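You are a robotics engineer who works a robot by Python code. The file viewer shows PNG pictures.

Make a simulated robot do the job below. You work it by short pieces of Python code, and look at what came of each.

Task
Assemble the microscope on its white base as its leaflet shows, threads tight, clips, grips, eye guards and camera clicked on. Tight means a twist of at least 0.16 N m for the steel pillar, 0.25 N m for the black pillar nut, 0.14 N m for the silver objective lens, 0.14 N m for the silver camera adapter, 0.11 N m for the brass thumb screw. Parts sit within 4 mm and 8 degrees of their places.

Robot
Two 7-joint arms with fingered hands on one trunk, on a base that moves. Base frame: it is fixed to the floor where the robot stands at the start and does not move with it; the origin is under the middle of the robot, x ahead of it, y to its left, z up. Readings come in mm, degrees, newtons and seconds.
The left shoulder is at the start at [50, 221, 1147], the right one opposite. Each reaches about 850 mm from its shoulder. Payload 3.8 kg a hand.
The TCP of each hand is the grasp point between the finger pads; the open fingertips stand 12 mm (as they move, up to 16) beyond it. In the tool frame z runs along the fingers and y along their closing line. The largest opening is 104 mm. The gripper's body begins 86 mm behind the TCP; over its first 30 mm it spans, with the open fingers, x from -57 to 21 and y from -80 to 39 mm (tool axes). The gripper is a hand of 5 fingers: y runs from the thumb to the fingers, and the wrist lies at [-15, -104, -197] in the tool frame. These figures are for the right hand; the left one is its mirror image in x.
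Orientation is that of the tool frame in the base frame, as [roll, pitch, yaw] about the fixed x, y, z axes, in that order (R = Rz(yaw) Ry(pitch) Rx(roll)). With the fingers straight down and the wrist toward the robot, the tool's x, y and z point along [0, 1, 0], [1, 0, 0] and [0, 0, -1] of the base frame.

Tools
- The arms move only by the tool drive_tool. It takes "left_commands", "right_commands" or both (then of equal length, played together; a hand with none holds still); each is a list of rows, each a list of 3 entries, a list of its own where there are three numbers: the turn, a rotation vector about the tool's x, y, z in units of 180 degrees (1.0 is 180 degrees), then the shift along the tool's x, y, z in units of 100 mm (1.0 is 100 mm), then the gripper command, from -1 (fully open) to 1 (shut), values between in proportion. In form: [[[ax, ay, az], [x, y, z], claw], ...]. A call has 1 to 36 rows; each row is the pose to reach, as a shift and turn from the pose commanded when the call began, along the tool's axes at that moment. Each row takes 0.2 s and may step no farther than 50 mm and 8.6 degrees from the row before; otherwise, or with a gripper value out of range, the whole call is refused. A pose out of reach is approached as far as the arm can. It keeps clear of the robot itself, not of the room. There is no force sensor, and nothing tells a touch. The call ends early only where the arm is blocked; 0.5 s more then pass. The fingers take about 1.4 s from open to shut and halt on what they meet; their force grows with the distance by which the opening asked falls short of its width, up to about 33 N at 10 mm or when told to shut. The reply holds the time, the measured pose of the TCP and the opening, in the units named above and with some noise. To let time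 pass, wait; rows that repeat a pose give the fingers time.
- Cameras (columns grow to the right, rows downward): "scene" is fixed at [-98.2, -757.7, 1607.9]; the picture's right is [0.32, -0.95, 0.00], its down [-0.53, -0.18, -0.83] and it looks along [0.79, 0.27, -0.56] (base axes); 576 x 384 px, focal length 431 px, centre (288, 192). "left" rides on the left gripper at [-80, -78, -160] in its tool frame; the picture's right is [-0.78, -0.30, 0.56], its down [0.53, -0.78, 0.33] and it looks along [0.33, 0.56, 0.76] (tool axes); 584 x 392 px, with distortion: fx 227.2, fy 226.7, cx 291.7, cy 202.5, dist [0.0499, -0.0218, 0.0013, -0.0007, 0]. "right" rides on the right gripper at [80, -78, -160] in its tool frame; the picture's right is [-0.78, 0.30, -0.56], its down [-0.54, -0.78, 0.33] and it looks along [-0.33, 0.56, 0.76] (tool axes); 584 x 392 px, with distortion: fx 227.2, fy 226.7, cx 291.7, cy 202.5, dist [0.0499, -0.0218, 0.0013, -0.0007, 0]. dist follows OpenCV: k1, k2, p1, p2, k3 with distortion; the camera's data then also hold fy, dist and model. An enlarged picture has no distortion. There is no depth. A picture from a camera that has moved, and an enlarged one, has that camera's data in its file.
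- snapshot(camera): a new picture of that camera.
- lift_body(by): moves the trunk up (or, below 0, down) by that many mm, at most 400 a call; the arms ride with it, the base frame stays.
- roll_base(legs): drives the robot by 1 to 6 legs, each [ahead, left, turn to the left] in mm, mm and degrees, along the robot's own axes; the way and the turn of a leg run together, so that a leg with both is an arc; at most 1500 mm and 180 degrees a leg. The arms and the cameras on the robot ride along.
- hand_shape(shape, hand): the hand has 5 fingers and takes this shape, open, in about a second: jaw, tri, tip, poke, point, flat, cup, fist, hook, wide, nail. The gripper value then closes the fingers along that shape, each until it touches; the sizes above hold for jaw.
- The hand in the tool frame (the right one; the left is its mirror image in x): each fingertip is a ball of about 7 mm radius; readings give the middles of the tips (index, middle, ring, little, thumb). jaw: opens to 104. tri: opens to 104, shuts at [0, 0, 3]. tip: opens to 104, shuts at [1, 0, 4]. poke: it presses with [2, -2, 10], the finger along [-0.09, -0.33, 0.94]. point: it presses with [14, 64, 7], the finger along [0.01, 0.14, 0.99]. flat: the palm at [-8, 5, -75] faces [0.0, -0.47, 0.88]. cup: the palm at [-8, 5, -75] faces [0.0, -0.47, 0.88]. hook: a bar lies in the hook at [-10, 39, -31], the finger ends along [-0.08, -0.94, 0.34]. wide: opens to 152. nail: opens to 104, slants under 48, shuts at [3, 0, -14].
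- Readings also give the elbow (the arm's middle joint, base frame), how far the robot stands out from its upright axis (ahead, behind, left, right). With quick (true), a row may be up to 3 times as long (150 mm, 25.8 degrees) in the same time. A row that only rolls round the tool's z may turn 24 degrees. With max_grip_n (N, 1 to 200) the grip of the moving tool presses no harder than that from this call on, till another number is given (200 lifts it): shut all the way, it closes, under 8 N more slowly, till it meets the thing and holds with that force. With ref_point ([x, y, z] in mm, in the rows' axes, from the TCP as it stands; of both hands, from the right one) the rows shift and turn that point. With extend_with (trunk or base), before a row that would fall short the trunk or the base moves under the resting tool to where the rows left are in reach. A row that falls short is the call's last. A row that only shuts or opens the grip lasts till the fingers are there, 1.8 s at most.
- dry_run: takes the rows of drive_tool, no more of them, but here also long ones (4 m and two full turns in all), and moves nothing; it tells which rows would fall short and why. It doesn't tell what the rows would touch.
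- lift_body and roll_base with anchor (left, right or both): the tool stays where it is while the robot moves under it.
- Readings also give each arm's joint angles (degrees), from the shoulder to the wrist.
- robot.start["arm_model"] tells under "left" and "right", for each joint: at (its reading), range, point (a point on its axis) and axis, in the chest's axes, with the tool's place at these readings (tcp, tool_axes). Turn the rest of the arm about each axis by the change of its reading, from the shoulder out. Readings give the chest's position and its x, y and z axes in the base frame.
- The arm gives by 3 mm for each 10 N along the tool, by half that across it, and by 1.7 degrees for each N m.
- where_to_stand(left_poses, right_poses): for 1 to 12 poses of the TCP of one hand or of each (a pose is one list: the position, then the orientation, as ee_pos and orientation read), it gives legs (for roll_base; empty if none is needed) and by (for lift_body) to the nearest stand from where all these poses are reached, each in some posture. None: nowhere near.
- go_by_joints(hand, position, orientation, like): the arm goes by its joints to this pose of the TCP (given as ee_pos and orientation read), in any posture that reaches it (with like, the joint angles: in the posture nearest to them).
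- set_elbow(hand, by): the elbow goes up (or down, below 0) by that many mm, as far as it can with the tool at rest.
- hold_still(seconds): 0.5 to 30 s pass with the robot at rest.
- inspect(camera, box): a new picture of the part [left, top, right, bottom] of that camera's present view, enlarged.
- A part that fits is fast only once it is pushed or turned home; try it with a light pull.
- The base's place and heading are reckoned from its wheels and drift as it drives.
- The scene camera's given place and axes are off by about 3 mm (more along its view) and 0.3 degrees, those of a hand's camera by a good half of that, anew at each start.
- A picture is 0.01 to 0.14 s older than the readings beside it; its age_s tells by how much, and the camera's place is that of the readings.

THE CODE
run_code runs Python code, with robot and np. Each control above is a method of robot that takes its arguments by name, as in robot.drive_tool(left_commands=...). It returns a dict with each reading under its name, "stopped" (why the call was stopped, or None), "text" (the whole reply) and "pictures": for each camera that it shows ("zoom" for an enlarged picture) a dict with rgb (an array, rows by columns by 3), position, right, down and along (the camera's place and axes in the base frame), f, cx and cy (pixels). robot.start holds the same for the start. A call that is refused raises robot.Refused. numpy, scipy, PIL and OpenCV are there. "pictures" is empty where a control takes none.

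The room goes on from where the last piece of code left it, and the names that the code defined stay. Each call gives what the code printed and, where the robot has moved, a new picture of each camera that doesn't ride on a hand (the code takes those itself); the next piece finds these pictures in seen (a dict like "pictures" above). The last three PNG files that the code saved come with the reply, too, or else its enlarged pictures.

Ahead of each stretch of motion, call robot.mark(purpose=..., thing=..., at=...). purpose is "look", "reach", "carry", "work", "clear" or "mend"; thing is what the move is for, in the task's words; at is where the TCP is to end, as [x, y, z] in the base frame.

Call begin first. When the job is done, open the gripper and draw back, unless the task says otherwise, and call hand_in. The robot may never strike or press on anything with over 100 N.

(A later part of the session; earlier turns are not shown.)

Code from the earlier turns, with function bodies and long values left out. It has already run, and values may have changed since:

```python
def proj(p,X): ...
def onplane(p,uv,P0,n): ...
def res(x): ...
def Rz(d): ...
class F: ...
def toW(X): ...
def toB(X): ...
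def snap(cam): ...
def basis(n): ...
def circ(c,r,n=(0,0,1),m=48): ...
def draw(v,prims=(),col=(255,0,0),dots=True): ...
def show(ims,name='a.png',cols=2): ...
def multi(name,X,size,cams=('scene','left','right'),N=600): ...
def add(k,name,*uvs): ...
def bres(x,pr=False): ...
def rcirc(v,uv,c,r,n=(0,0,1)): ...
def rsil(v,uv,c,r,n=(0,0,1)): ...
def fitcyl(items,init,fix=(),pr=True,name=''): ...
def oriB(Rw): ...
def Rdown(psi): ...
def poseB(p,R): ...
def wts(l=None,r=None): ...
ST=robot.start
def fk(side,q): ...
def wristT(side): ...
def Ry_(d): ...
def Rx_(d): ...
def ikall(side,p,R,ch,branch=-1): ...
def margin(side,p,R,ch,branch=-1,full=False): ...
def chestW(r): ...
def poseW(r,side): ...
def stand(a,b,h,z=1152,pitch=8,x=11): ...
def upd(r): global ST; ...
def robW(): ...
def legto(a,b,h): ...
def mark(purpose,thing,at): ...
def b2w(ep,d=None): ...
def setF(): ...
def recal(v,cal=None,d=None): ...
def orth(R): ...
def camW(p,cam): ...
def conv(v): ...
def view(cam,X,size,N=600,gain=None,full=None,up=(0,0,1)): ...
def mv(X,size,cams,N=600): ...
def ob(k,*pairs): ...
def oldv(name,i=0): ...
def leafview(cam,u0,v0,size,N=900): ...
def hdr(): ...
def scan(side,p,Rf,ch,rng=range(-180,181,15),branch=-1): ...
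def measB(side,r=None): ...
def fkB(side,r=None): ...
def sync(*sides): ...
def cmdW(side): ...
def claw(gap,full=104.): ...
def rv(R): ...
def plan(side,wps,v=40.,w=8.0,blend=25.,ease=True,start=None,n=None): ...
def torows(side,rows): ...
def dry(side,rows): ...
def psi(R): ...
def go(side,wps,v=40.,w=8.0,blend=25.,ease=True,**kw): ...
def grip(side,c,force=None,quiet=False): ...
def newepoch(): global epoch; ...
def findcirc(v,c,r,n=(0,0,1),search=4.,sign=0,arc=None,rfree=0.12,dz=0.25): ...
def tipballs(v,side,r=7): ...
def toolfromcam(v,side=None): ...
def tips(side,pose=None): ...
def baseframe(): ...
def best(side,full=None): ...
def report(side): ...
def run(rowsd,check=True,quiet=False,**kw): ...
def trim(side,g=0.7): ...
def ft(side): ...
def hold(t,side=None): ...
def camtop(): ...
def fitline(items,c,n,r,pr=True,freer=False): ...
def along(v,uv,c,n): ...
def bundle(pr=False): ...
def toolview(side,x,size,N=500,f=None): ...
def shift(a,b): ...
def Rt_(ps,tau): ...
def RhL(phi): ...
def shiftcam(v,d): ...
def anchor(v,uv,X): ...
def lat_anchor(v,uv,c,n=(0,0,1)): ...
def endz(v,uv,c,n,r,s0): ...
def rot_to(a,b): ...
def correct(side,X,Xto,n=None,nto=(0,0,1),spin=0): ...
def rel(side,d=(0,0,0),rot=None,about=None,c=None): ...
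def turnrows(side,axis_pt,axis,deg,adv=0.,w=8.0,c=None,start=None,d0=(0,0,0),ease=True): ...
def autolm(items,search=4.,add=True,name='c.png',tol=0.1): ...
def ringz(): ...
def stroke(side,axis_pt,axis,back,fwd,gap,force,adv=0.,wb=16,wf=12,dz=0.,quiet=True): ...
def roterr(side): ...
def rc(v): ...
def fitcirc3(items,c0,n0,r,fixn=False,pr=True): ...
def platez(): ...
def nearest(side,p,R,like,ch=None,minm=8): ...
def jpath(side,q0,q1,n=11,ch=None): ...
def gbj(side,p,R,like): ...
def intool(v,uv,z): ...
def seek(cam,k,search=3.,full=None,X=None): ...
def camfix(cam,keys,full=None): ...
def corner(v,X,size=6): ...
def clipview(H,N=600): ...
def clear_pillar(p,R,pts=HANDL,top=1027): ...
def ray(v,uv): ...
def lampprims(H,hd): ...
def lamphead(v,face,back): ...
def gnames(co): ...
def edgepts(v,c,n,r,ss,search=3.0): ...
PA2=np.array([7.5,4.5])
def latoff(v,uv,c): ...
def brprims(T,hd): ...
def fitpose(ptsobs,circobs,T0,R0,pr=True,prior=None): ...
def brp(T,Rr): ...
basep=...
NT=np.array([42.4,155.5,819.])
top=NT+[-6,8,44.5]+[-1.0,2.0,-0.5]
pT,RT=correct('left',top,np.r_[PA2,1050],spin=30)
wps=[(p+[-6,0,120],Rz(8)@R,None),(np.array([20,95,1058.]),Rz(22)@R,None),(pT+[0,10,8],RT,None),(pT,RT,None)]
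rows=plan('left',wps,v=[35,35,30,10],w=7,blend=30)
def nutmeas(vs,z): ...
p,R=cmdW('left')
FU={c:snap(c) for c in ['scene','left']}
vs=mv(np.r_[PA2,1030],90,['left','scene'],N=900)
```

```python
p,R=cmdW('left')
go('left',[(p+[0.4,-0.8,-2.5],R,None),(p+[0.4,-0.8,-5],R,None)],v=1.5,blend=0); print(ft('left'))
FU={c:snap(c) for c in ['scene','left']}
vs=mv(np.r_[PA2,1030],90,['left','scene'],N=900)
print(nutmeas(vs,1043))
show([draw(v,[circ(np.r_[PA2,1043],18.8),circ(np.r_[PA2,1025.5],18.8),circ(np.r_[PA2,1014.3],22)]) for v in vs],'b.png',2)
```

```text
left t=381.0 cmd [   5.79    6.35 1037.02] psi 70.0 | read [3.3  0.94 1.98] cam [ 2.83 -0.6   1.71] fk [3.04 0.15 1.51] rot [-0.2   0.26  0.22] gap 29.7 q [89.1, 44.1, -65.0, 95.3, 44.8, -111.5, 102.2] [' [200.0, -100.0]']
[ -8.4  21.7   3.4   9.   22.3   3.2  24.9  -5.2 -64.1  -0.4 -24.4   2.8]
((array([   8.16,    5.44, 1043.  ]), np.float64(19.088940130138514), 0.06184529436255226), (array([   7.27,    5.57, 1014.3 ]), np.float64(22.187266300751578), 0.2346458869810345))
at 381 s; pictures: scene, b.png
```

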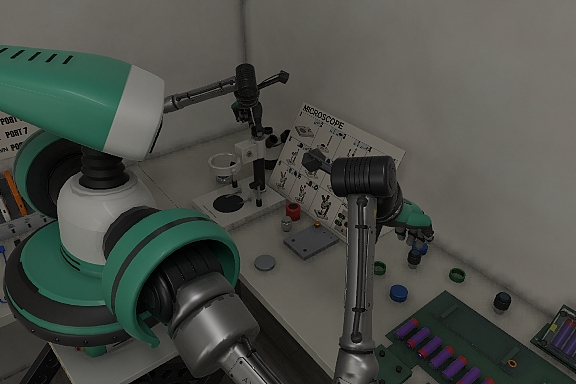

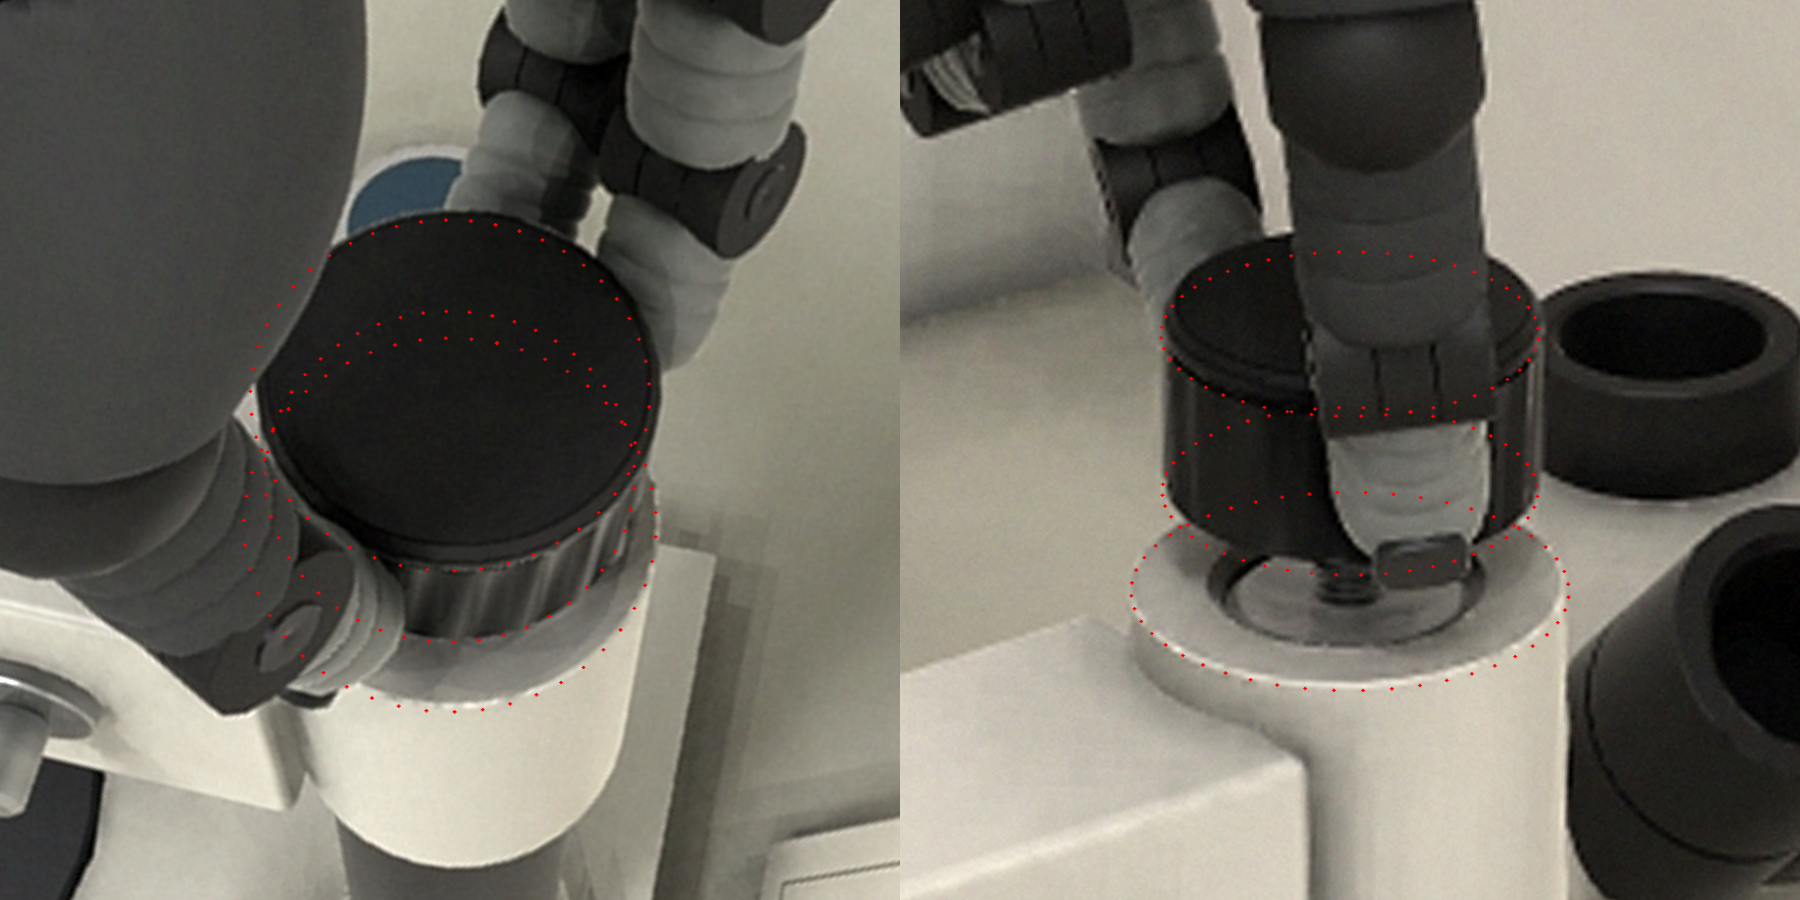

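```python
p,R=cmdW('left')
go('left',[(p+[-0.4,0.3,-5],R,None)],v=1.5,blend=0); print(ft('left'))
FU={c:snap(c) for c in ['scene','left']}
vs=mv(np.r_[PA2,1030],90,['left','scene'],N=900)
print(nutmeas(vs,1039.5))
show([draw(v,[circ(np.r_[PA2,1039.5],18.8),circ(np.r_[PA2,1022],18.8),circ(np.r_[PA2,1014.3],22)]) for v in vs],'b.png',2)
```

```text
left t=382.4 cmd [   5.39    6.65 1032.02] psi 70.0 | read [3.48 0.26 0.08] cam [ 3.5   0.59 -0.01] fk [2.5  0.23 1.02] rot [-0.21  0.26  0.22] gap 29.7 q [88.3, 44.5, -65.1, 95.8, 44.5, -111.1, 102.6] [' [200.0, -100.0]']
[ -8.4  21.7   3.4   9.   22.3   3.2  24.9  -5.2 -64.1  -0.4 -24.4   2.8]
((array([   8.81,    5.16, 1039.5 ]), np.float64(18.751486412394687), 0.07897403764190322), (array([   7.97,    6.19, 1014.3 ]), np.float64(21.80354528307502), 0.1483876226625376))
at 382 s; pictures: scene, b.png
```

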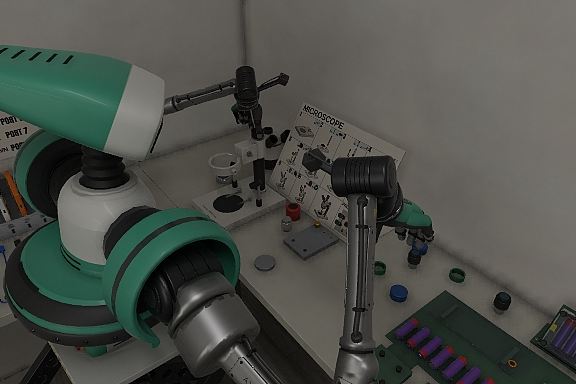

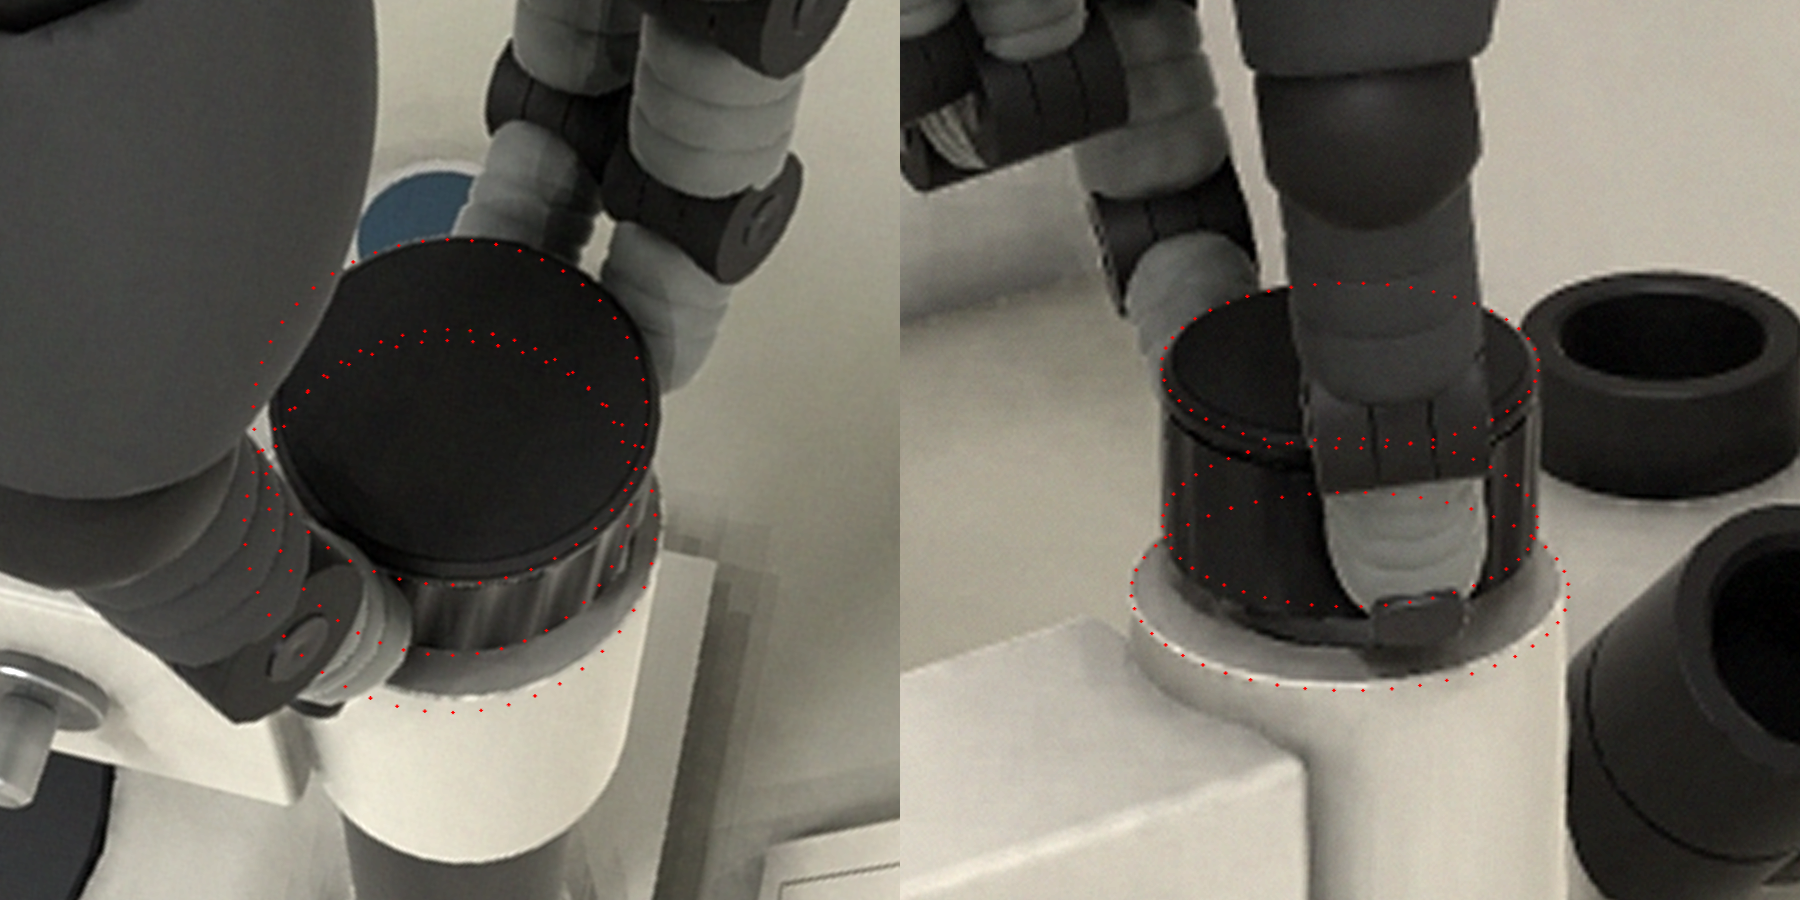

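```python
p,R=cmdW('left')
mark('work','black pillar nut',p-[0,0,4])
go('left',[(p+[0,0,-3],R,None)],v=1.5,blend=0)
def nutz():
    v=view('scene',np.r_[PA2,1030],70,N=700)
    return v
va=nutz()
p,R=cmdW('left'); AX=np.array([7.5-2.0,4.5+0.6,1030])
rows=turnrows('left',np.r_[PA2,1030],[0,0,-1],145,adv=0.6,w=8.2,d0=(0,0,0))
# blend the tracking offset out during the turn
off=p-np.r_[PA2,p[2]]; print(off)
rows=[(p+(np.r_[PA2,p[2]]+[-0.5,0.5,0]-p)*(k+1)/len(rows)-[0,0,0.6*(k+1)/len(rows)],r[1],r[2]) for k,r in enumerate(rows)]
run({'left':rows}); print(ft('left'))
vb_=nutz(); vl=view('left',np.r_[PA2,1030],90,N=700)
show([draw(v,[circ(np.r_[PA2,1036.5],18.8),circ(np.r_[PA2,1019],18.8),circ(np.r_[PA2,1014.3],22)]) for v in (va,vb_,vl)]+[draw(view('scene',np.r_[PA2,969]+[-55,0,0],240,N=700),brp(np.r_[PA2,1014.3],Rz(180.5)))],'b.png',2)
```

```text
left t=383.3 cmd [   5.39    6.65 1029.02] psi 70.0 | read [4.48 0.92 2.88] cam [ 1.71 -0.43  2.97] fk [2.39 0.12 3.93] rot [-0.15  0.01  0.27] gap 29.7 q [88.1, 44.6, -65.0, 96.0, 44.3, -110.9, 102.7] [' [200.0, -100.0]']
[-2.11  2.15  0.  ]
left t=387.7 cmd [   7.      5.   1028.42] psi -75.0 | read [ 1.6  -0.2   3.08] cam [ 0.35 -1.25  1.98] fk [0.47 0.09 2.56] rot [-0.46  0.12  0.33] gap 29.1 q [91.4, 34.3, -53.9, 43.7, 101.7, -103.8, -62.8] [' [10.0, -190.0]']
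[ -7.8  20.3   3.8   8.6  22.3   3.   24.9  -5.2 -64.1   1.6 -25.4   2.9]
at 388 s; pictures: scene, b.png
```

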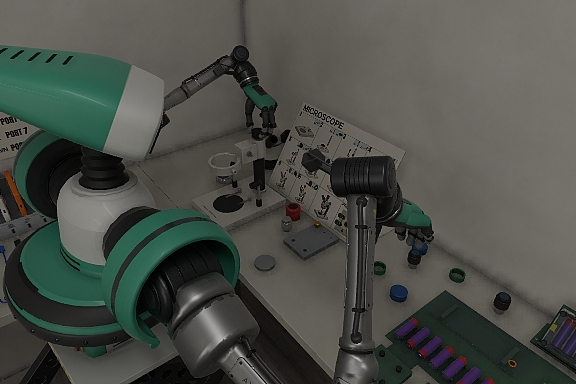

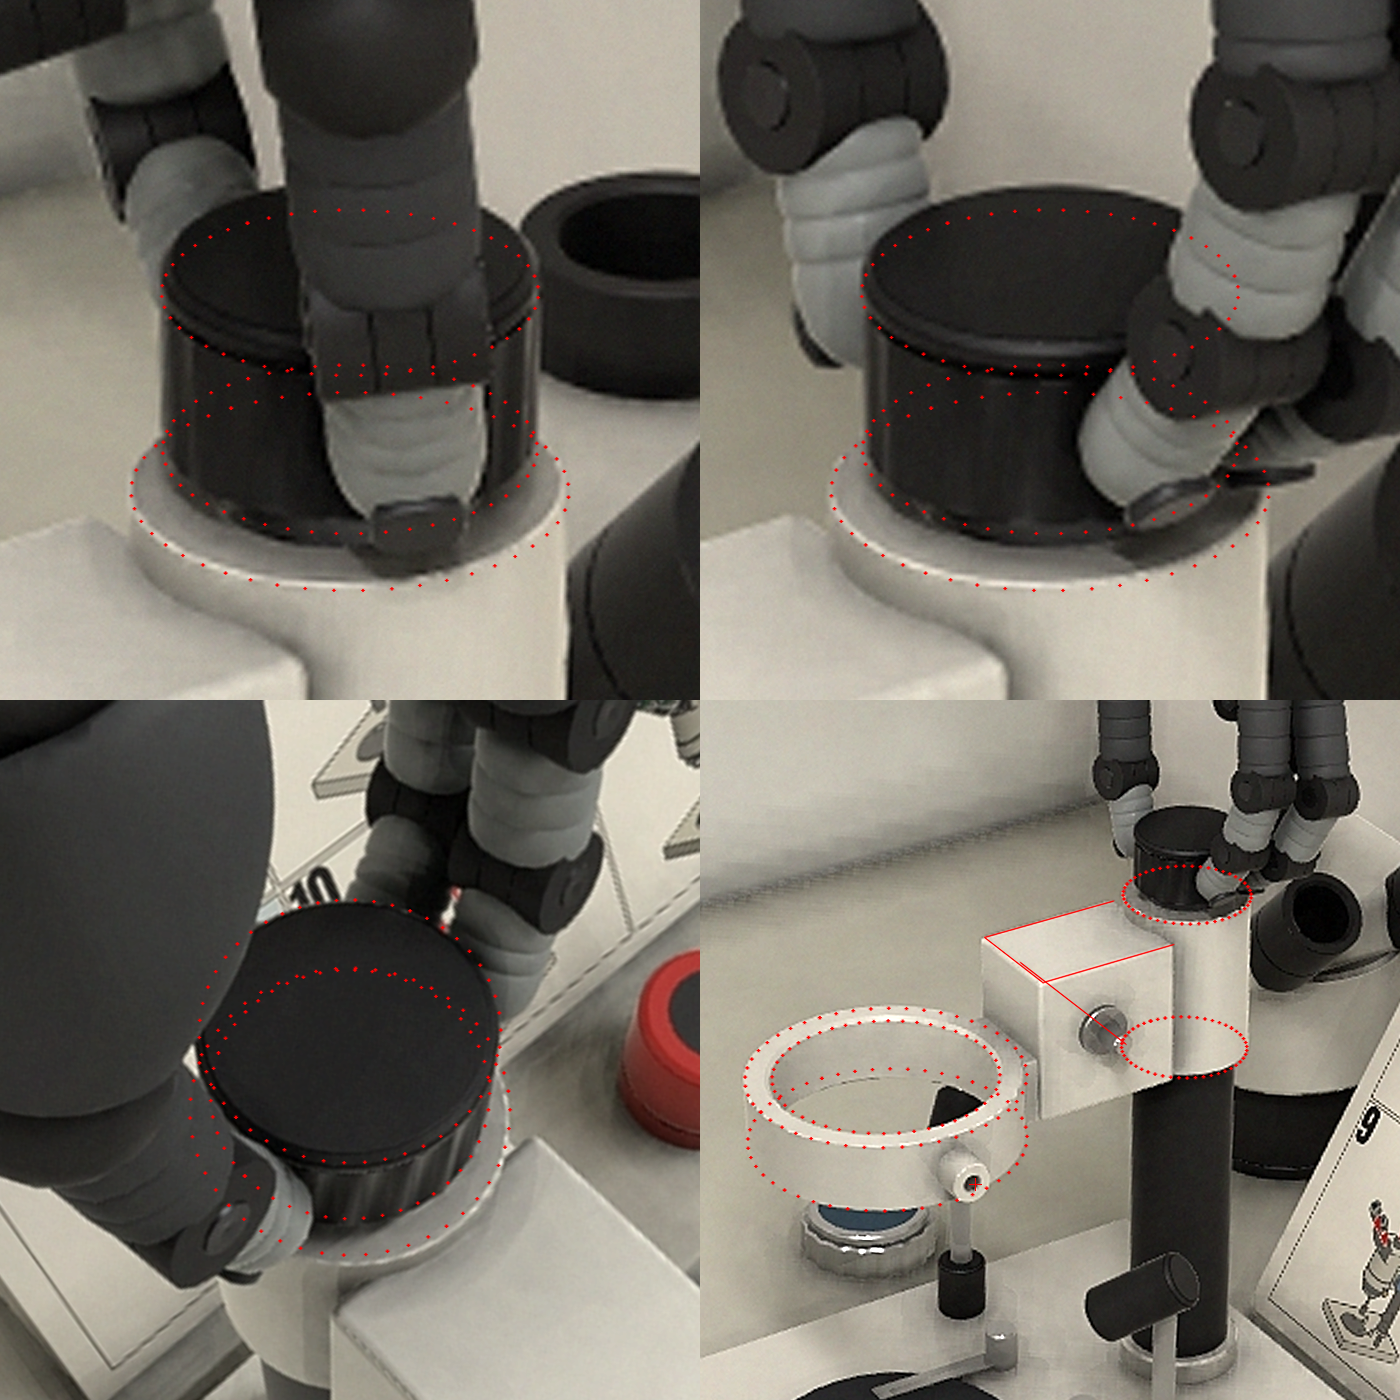

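```python
def nuttop(v):
    g=v['rgb'].astype(float).mean(2)[:,335:365].mean(1); y0=int(np.argmax(g[120:330]<70))+120
    seg=g[y0-12:y0+12]; th=(seg[:4].mean()+seg[-4:].mean())/2; i=np.argmax(seg<th); y=y0-12+i-1+(seg[i-1]-th)/(seg[i-1]-seg[i])+.5
    al=v['along'].copy(); al[2]=0; al/=np.linalg.norm(al)
    return onplane(v,(350,y),np.r_[PA2,0]+17.8*al,al)[2]
print(nuttop(vb_))
p,R=cmdW('left'); pc=np.r_[PA2,1031.5]+[-0.7,0.4,0]
r0=[(p,R,claw(50))]+plan('left',[(pc,Rdown(-55),claw(50))],w=8,start=(p,R,claw(50)),ease=False)
r0+=turnrows('left',pc,[0,0,1],130,w=18,start=r0[-1])
r0.append((r0[-1][0],r0[-1][1],1.0))
r0+=turnrows('left',pc,[0,0,-1],165,adv=0.6,w=14,start=r0[-1])
run({'left':r0},max_grip_n=10); print(ft('left'),roterr('left'))
v1=nutz(); print(nuttop(v1))
stroke('left',cmdW('left')[0],[0,0,-1],165,165,50,10,adv=0.6,wb=18,wf=14); report('left'); print(ft('left'),roterr('left'))
v2=nutz(); print(nuttop(v2))
show([v1,v2],'b.png')
```

```text
1039.7232964181646
left t=396.0 cmd [   6.8    4.9 1030.9] psi -90.0 | read [2.02 2.09 1.6 ] cam [ 1.53 -1.14  2.31] fk [ 1.05  0.72 -0.17] rot [-0.44  0.19 -0.1 ] gap 29.1 q [96.8, 38.1, -68.4, 47.7, 113.1, -100.7, -79.6] [' [20.0, -230.0]']
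[ -8.9  20.9   3.6   8.   22.3   4.6  25.2  -4.1 -65.3  -1.3 -23.8   3. ] [[-0.4   0.2  -0.09]
 [-0.48  0.17 -0.11]
 [-0.43  0.2  -0.06]]
1039.1100149608305
left t=404.2 cmd [   6.8    4.9 1030.3] psi -90.0 | read [2.38 1.73 0.5 ] cam [ 1.17 -0.8  -0.62] fk [ 2.12 -0.23  1.34] rot [-0.62  0.33  0.14] gap 31.2 q [97.6, 38.2, -71.2, 47.4, 115.2, -99.6, -80.1] [' [20.0, -230.0]']
[ -8.9  20.9   3.6   8.4  22.4   2.8  25.2  -4.1 -65.3  -1.3 -23.8   3. ] [[-0.6   0.3   0.21]
 [-0.63  0.36  0.08]
 [-0.63  0.2   0.06]]
1038.5660963153532
at 404 s; pictures: scene, b.png
```

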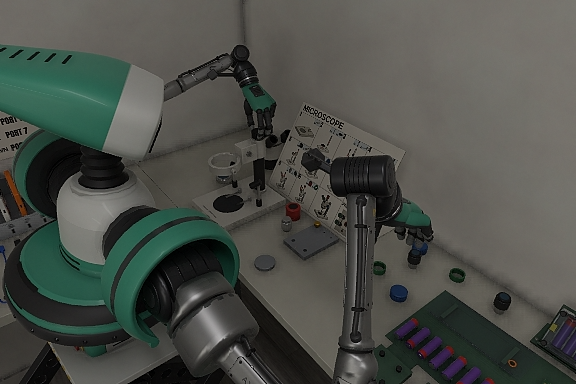

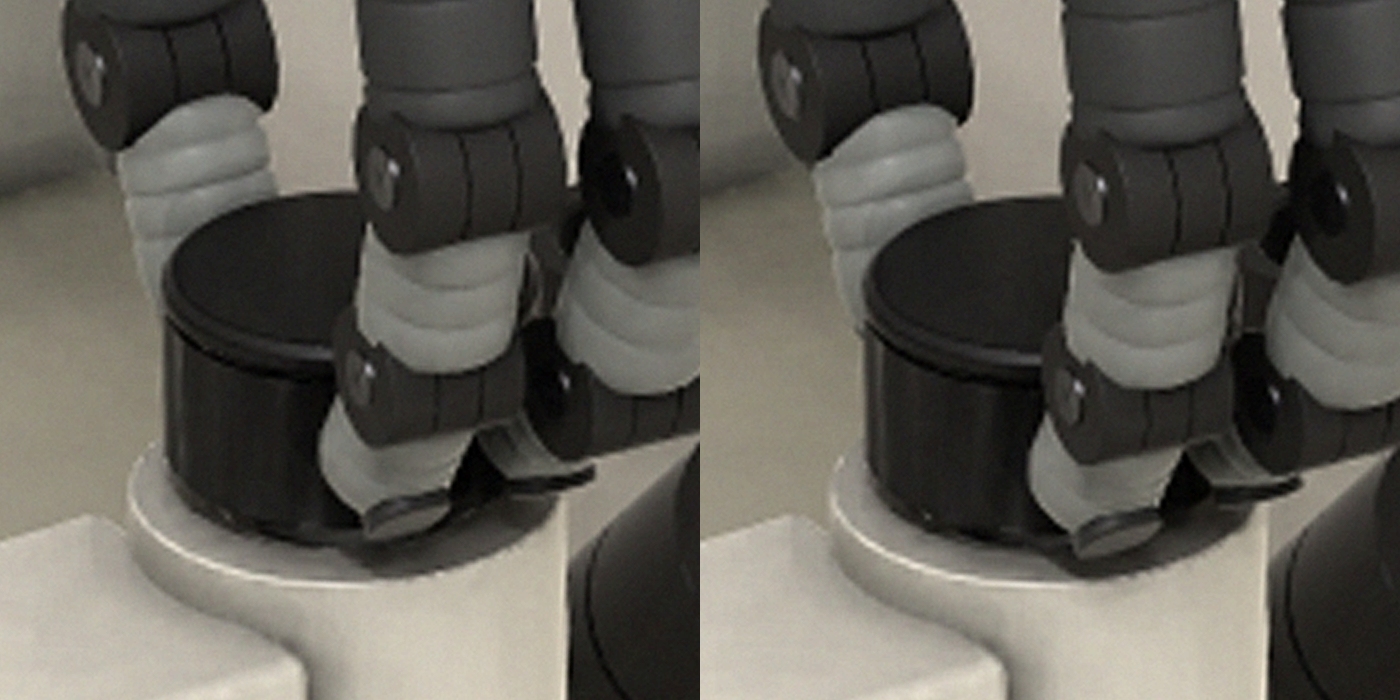

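```python
def ringpos(z=978.8):
    v=view('scene',np.array([-112,4,972.]),130,N=700); c=findcirc(v,[-112,4,z],47,search=5); return c[0][:2],v
print(ringpos()[0]); rp0=ringpos()[0]
zprev=nuttop(v2)
for k_ in range(8):
    stroke('left',cmdW('left')[0],[0,0,-1],165,165,50,10,adv=0.5,wb=20,wf=15)
    v2=nutz(); z=nuttop(v2); rp=ringpos()[0]
    print(k_,ST['t'],round(z,2),round(zprev-z,2),(rp-rp0).round(1),roterr('left').mean(0).round(2),ft('left')[[0,1,3,4,9,10]])
    if zprev-z<0.4 or np.linalg.norm(rp-rp0)>2: break
    zprev=z
report('left')
show([v2,ringpos()[1]],'b.png')
```

```text
[-112.57    4.41]
0 411.8 1037.9 0.67 [-0.5  0.1] [-0.41 -0.03  0.  ] [ -8.9  20.9   9.   21.3   0.  -24.7]
1 419.6 1037.4 0.5 [-0.2  0.4] [-0.5   0.01  0.3 ] [ -8.9  20.9   8.7  21.7  -1.2 -23.8]
2 427.4 1036.87 0.54 [-0.3  0.6] [-0.32 -0.17  0.  ] [ -8.9  20.9   9.5  21.2  -0.9 -25.1]
3 435.2 1036.24 0.62 [-0.2  0.9] [-0.5  -0.1   0.34] [ -8.9  20.9   7.9  22.4  -0.9 -25.1]
4 442.7 1035.7 0.55 [-0.1  1. ] [-0.35  0.12 -0.04] [ -9.3  20.1   8.6  21.3  -0.9 -25.1]
5 449.9 1035.18 0.52 [-0.3  1.6] [-0.43  0.18 -0.01] [ -9.3  21.2   8.   20.8  -3.  -24.7]
6 457.4 1034.71 0.47 [0.  1.4] [-0.4   0.12  0.18] [ -7.6  20.8   9.4  23.   -3.2 -24.3]
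7 465.3 1046.88 -12.16 [1.4 3.8] [-0.32  0.11 -0.1 ] [ -8.2  12.8   7.7  18.  -17.4  -5.7]
left t=465.3 cmd [   6.8    4.9 1026.3] psi -90.0 | read [-4.62 -4.    2.  ] cam [-5.02 -5.38  0.84] fk [-3.74 -4.56  0.91] rot [-0.32  0.15 -0.1 ] gap 15.4 q [102.6, 40.6, -83.6, 50.6, 124.2, -95.2, -80.9] [' [20.0, -230.0]']
at 465 s; pictures: scene, b.png
```

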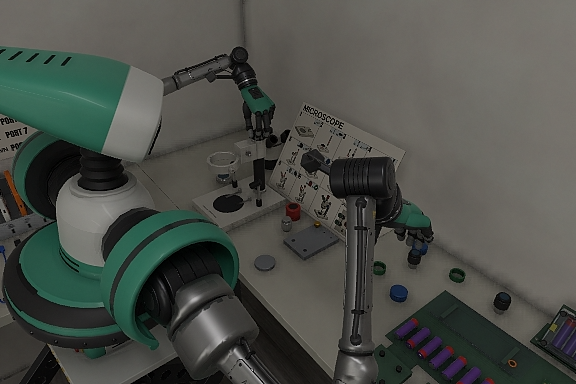

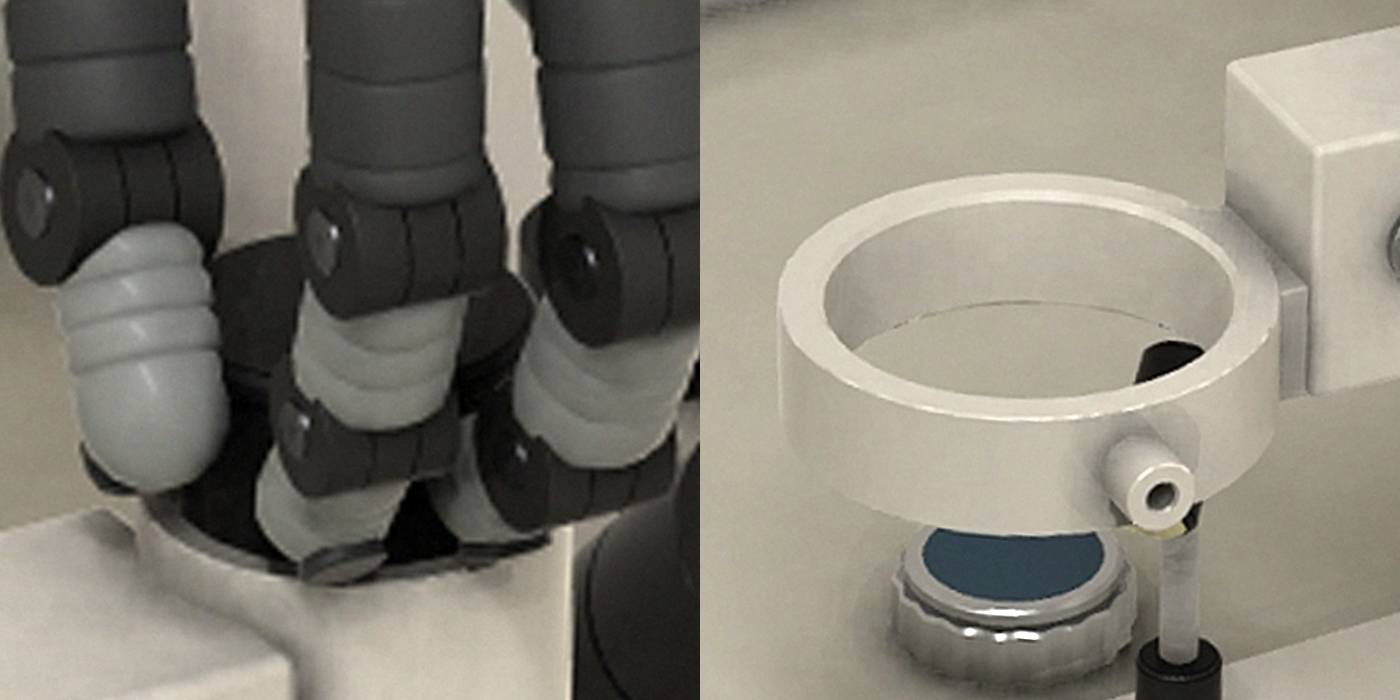

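```python
p,R=cmdW('left')
mark('mend','black pillar nut',p+[0,0,2])
run({'left':[(p+[-1.5,-1.5,0.5],R,claw(40)),(p+[0,0,2],R,claw(54))]}); print(ft('left'))
FU={c:snap(c) for c in ['scene','left']}
v2=nutz(); print(nuttop(v2)); rp,vr=ringpos(); print(rp-rp0)
v1=view('scene',[-60,-20,830],280,N=700,full=FU['scene']); vl=view('left',np.r_[PA2,969]+[-55,0,0],260,N=700,full=FU['left'])
show([v2,draw(vr,brp(np.r_[PA2,1014.8],Rz(180.2))),draw(v1,basep),draw(vl,brp(np.r_[PA2,1014.8],Rz(180.2))+[circ([-112,3.5,828],47),basep[0]])],'b.png')
```

```text
left t=466.8 cmd [   6.8    4.9 1028.3] psi -90.0 | read [-0.59 -0.85  1.1 ] cam [-0.31 -1.59  0.29] fk [-0.63 -0.78  1.81] rot [-0.11  0.28  0.09] gap 54.8 q [103.0, 40.1, -83.5, 49.4, 123.8, -95.9, -81.0] [' [20.0, -230.0]']
[ -7.8  33.9   4.2   8.9  34.1   4.   25.   -7.1 -56.8   0.4 -35.4   2.4]
1034.9073001285064
[1.11 3.5 ]
at 467 s; pictures: scene, b.png
```

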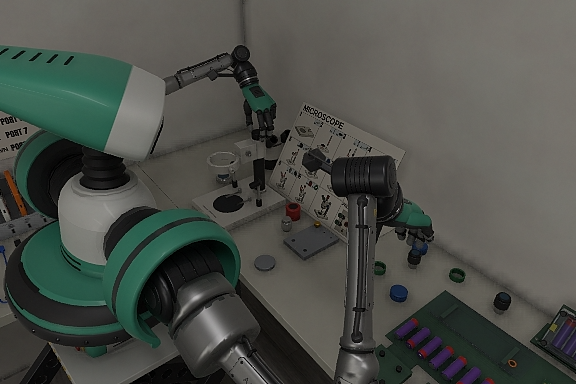

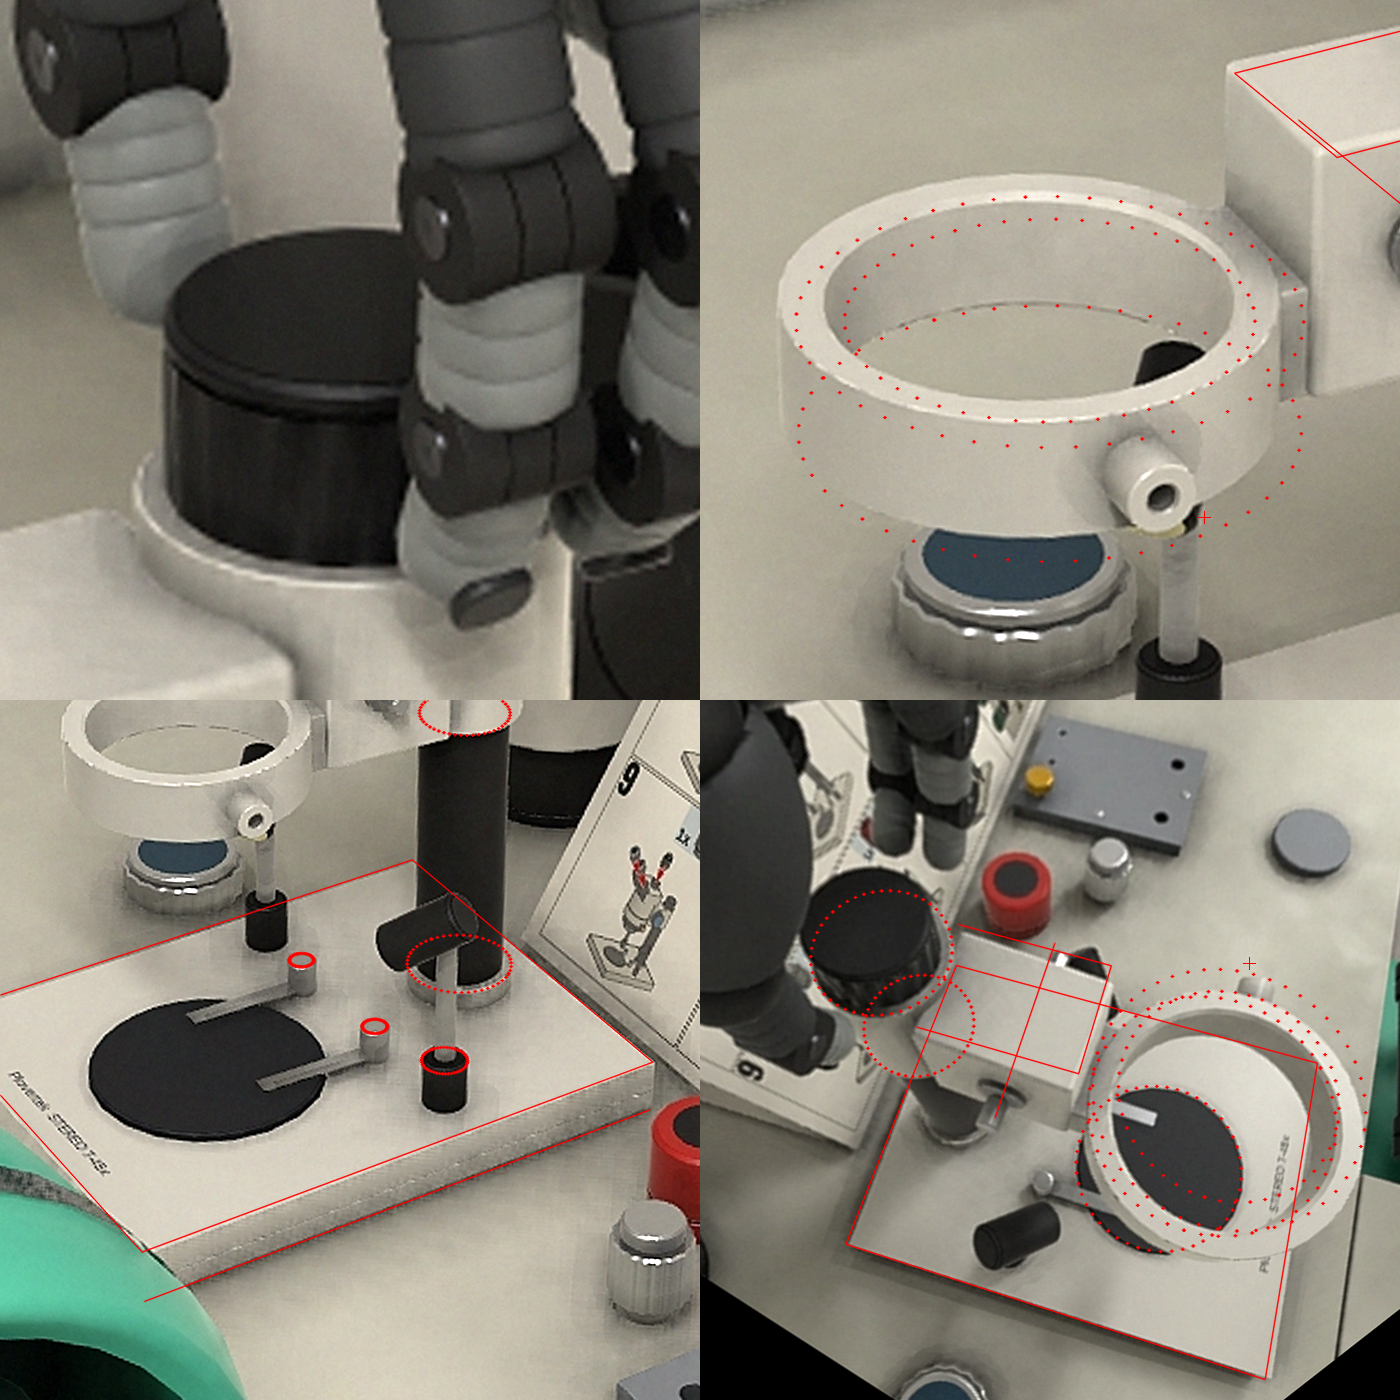

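```python
def ringang():
    v=view('scene',np.array([-112,8,972.]),150,N=700); best_=None
    for b0 in (-6,2,10,18,26):
        try: c=findcirc(v,[-112,b0,978.8],47,search=5)
        except Exception as e: continue
        if best_ is None or c[2]<best_[2]: best_=c
    # boss hole: dark spot
    g=v['rgb'].astype(float).mean(2); out=[]
    for hd in np.arange(165,195,.1):
        u=proj(v,np.r_[PA2,1015]+Rz(hd)@[119.5,58.5,-48]); x,y=int(u[0]),int(u[1]); out.append((g[y-7:y+8,x-7:x+8].mean() if 8<x<690 and 8<y<690 else 255,hd))
    return best_[0][:2],v,out
rp,vr,_=ringang(); print(rp)
pc=np.r_[PA2,1030.5]+[0.3,0.6,0]
mark('work','black pillar nut',pc)
p,R=cmdW('left')
r0=plan('left',[(pc,Rdown(-45),claw(50))],w=8.2)
r0.append((pc,Rdown(-45),1.0))
run({'left':r0},max_grip_n=20); hold(1.0); e0=roterr('left').mean(0); print(ft('left'),e0)
for d_ in (10,8):
    run({'left':turnrows('left',pc,[0,0,-1],d_,w=4)}); e1=roterr('left').mean(0); print(ft('left'),e1,e1-e0,ringang()[0])
show([nutz(),ringang()[1],view('left',np.r_[PA2,1030],90,N=700)],'b.png')
```

```text
[-111.18   13.63]
left t=470.6 cmd [   7.8    5.1 1030.5] psi -45.0 | read [-0.29 -1.02  0.2 ] cam [ 0.96 -2.15  0.89] fk [ 0.32 -1.6   1.92] rot [-0.26  0.21  0.17] gap 30.0 q [105.9, 57.9, -87.8, 80.9, 110.6, -66.6, -29.5] [' [60.0, -180.0]']
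[ -8.3  18.4   3.6   7.3  20.9   3.9  25.2  -3.9 -66.2  -0.5 -25.2   3.1] [-0.27  0.25  0.1 ]
left t=472.7 cmd [   7.8    5.1 1030.5] psi -55.0 | read [ 0.74 -0.94  0.8 ] cam [ 1.09 -1.53  0.47] fk [1.34 0.82 0.22] rot [-0.34  0.35  0.54] gap 28.2 q [106.2, 55.1, -88.3, 74.9, 116.9, -71.1, -42.1] [' [50.0, -190.0]']
[ -7.6  19.8   4.1  10.5  20.1   2.8  25.2  -3.9 -66.2  -4.5 -23.5   2.5] [-0.35  0.32  0.57] [-0.08  0.08  0.47] [-111.3    14.53]
left t=473.8 cmd [   7.8    5.1 1030.5] psi -63.0 | read [1.32 0.17 0.6 ] cam [-0.51 -1.43  0.63] fk [ 0.34  0.51 -0.06] rot [-0.17  0.33  0.62] gap 28.4 q [104.9, 52.5, -86.5, 70.1, 119.6, -76.1, -51.3] [' [40.0, -200.0]']
[ -7.6  19.8   4.1  10.5  20.1   2.8  25.2  -3.9 -66.2  -3.5 -25.1   3.4] [-0.17  0.31  0.62] [0.1  0.06 0.53] [-111.14   15.18]
at 474 s; pictures: scene, b.png
```

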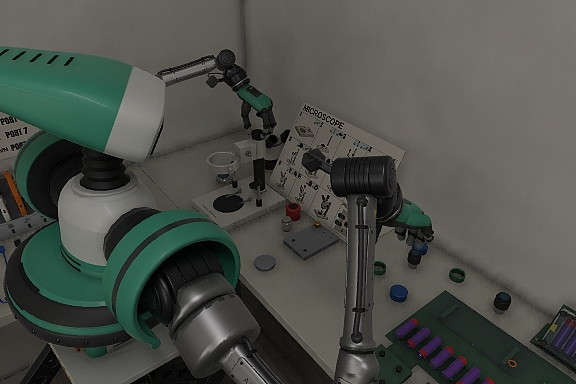

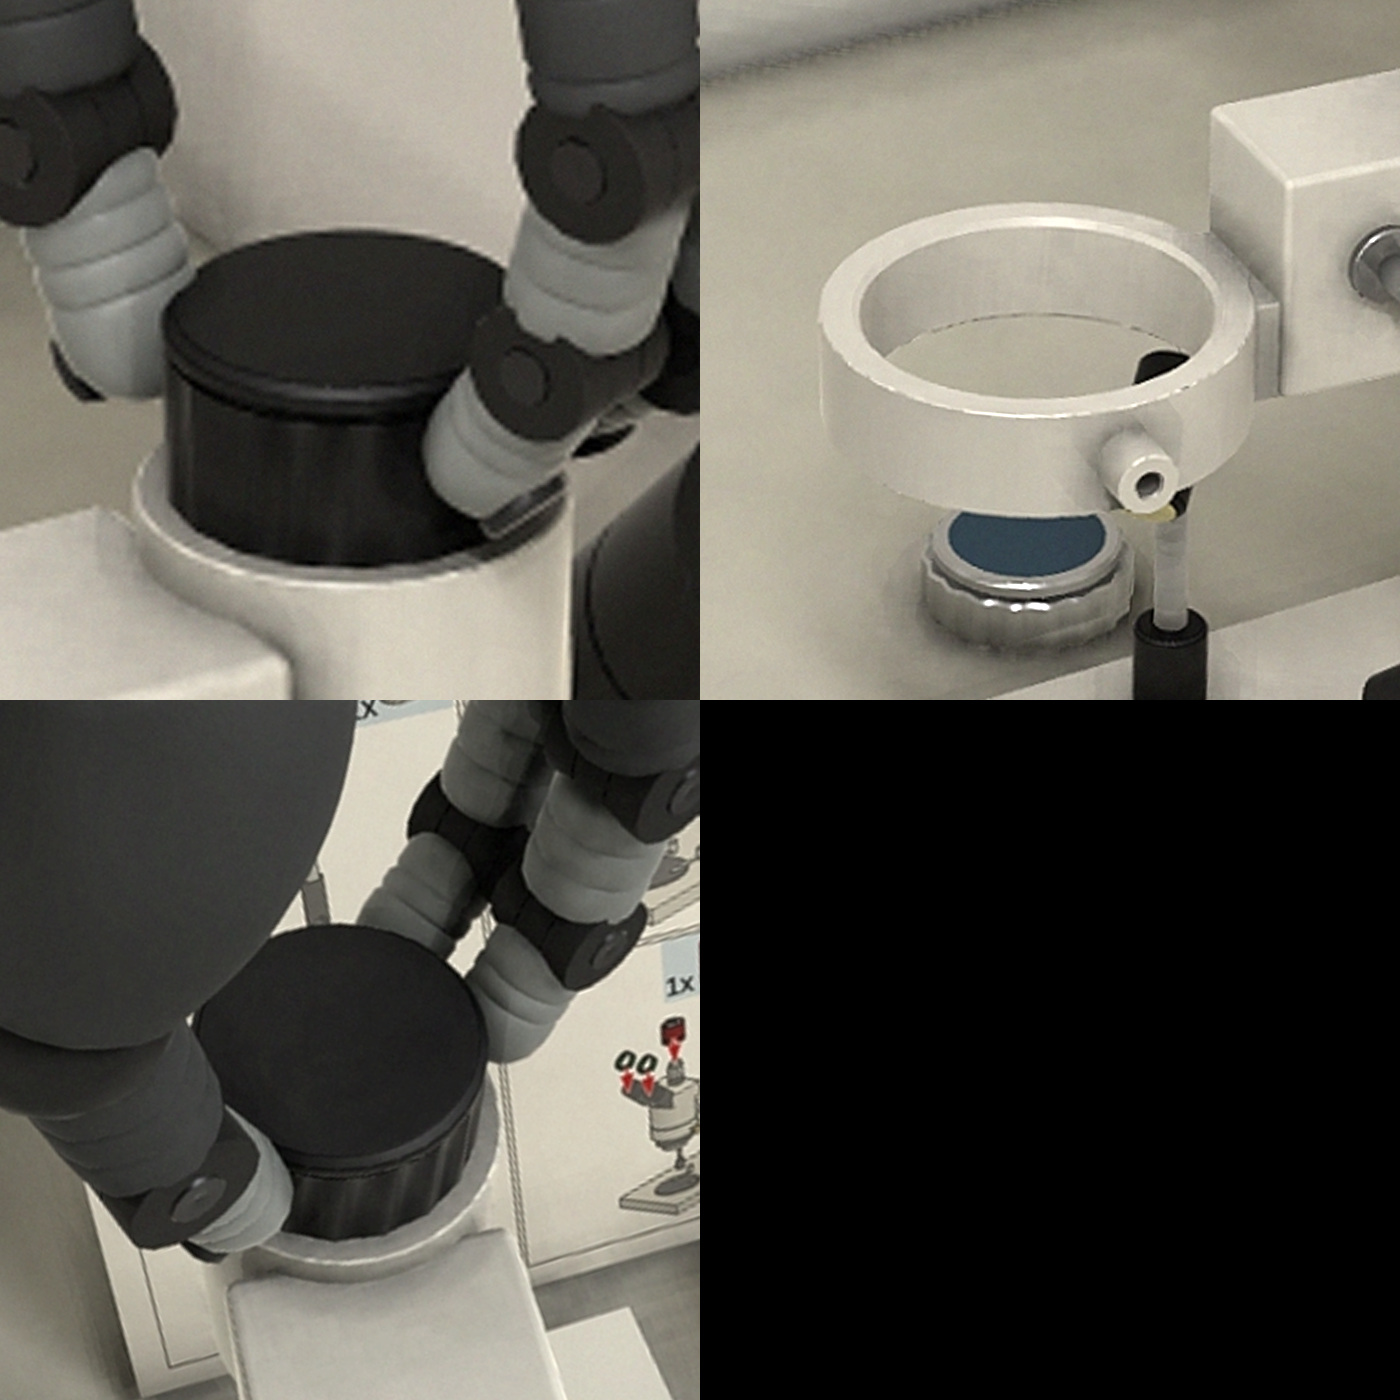

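```python
k0=view('scene',np.r_[PA2,1025],50,N=600,gain=5)
run({'left':turnrows('left',pc,[0,0,-1],8,w=3)},max_grip_n=24); hold(0.8)
e2=roterr('left'); print(ft('left'),e2,ringang()[0])
k1=view('scene',np.r_[PA2,1025],50,N=600,gain=5)
show([k0,k1],'b.png')
```

```text
left t=475.3 cmd [   7.8    5.1 1030.5] psi -71.0 | read [-0.18 -0.47  0.6 ] cam [-1.41 -1.87  0.46] fk [-0.33 -0.17  0.98] rot [-0.42  0.24  0.54] gap 27.3 q [103.7, 49.2, -84.9, 64.1, 121.8, -81.8, -60.5] [' [40.0, -210.0]']
[ -9.3  18.9   3.8   8.7  20.3   4.1  25.2  -3.9 -66.2  -1.9 -23.5   2.8] [[-0.38  0.18  0.51]
 [-0.47  0.3   0.55]
 [-0.33  0.34  0.56]] [-110.91   16.67]
at 476 s; pictures: scene, b.png
```

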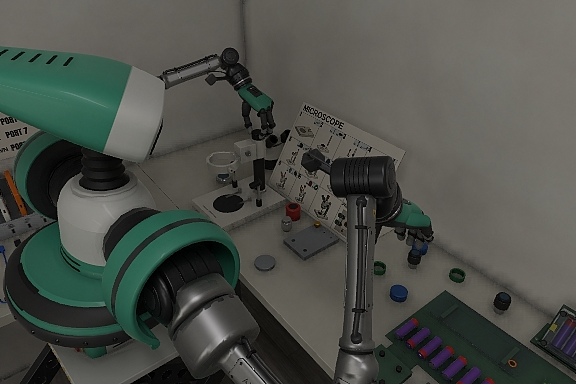

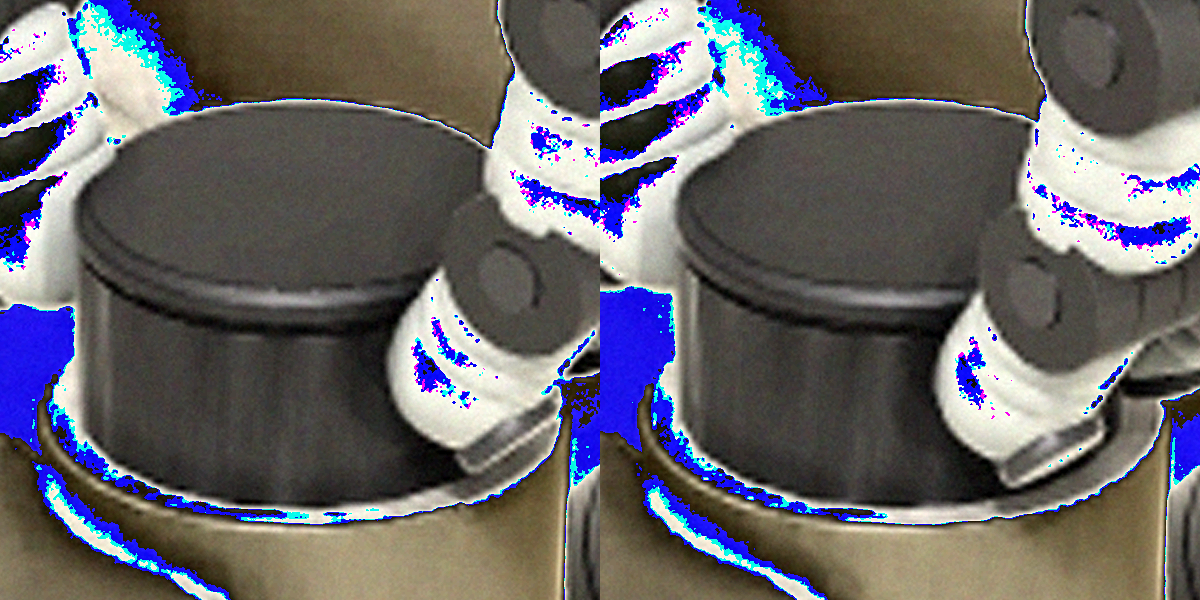

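```python
for k_ in range(3):
    run({'left':turnrows('left',pc,[0,0,-1],8,w=4)},quiet=True)
    e2=roterr('left').mean(0); f_=ft('left'); print(round(psi(cmdW('left')[1])),f_[[0,1,3,4,9,10]],e2,ringang()[0],poseW(ST,'left')[0]-cmdW('left')[0])
    if e2[2]>0.9 or f_[9]<-5.5: break
show([nutz(),ringang()[1]],'b.png')
```

```text
-79 [ -9.3  18.9   8.7  20.3  -0.7 -24. ] [-0.13  0.05  0.77] [-110.94   17.04] [-0.31 -0.44  0.6 ]
-87 [ -9.3  18.9   8.7  20.3  -0.7 -24. ] [0.01 0.33 0.81] [-110.82   17.41] [-0.37  0.01  0.8 ]
-95 [ -8.9  19.9   9.3  20.1   5.5 -24.2] [-0.48  0.14  0.76] [-111.01   17.52] [ 0.6  -0.55 -0.4 ]
at 480 s; pictures: scene, b.png
```

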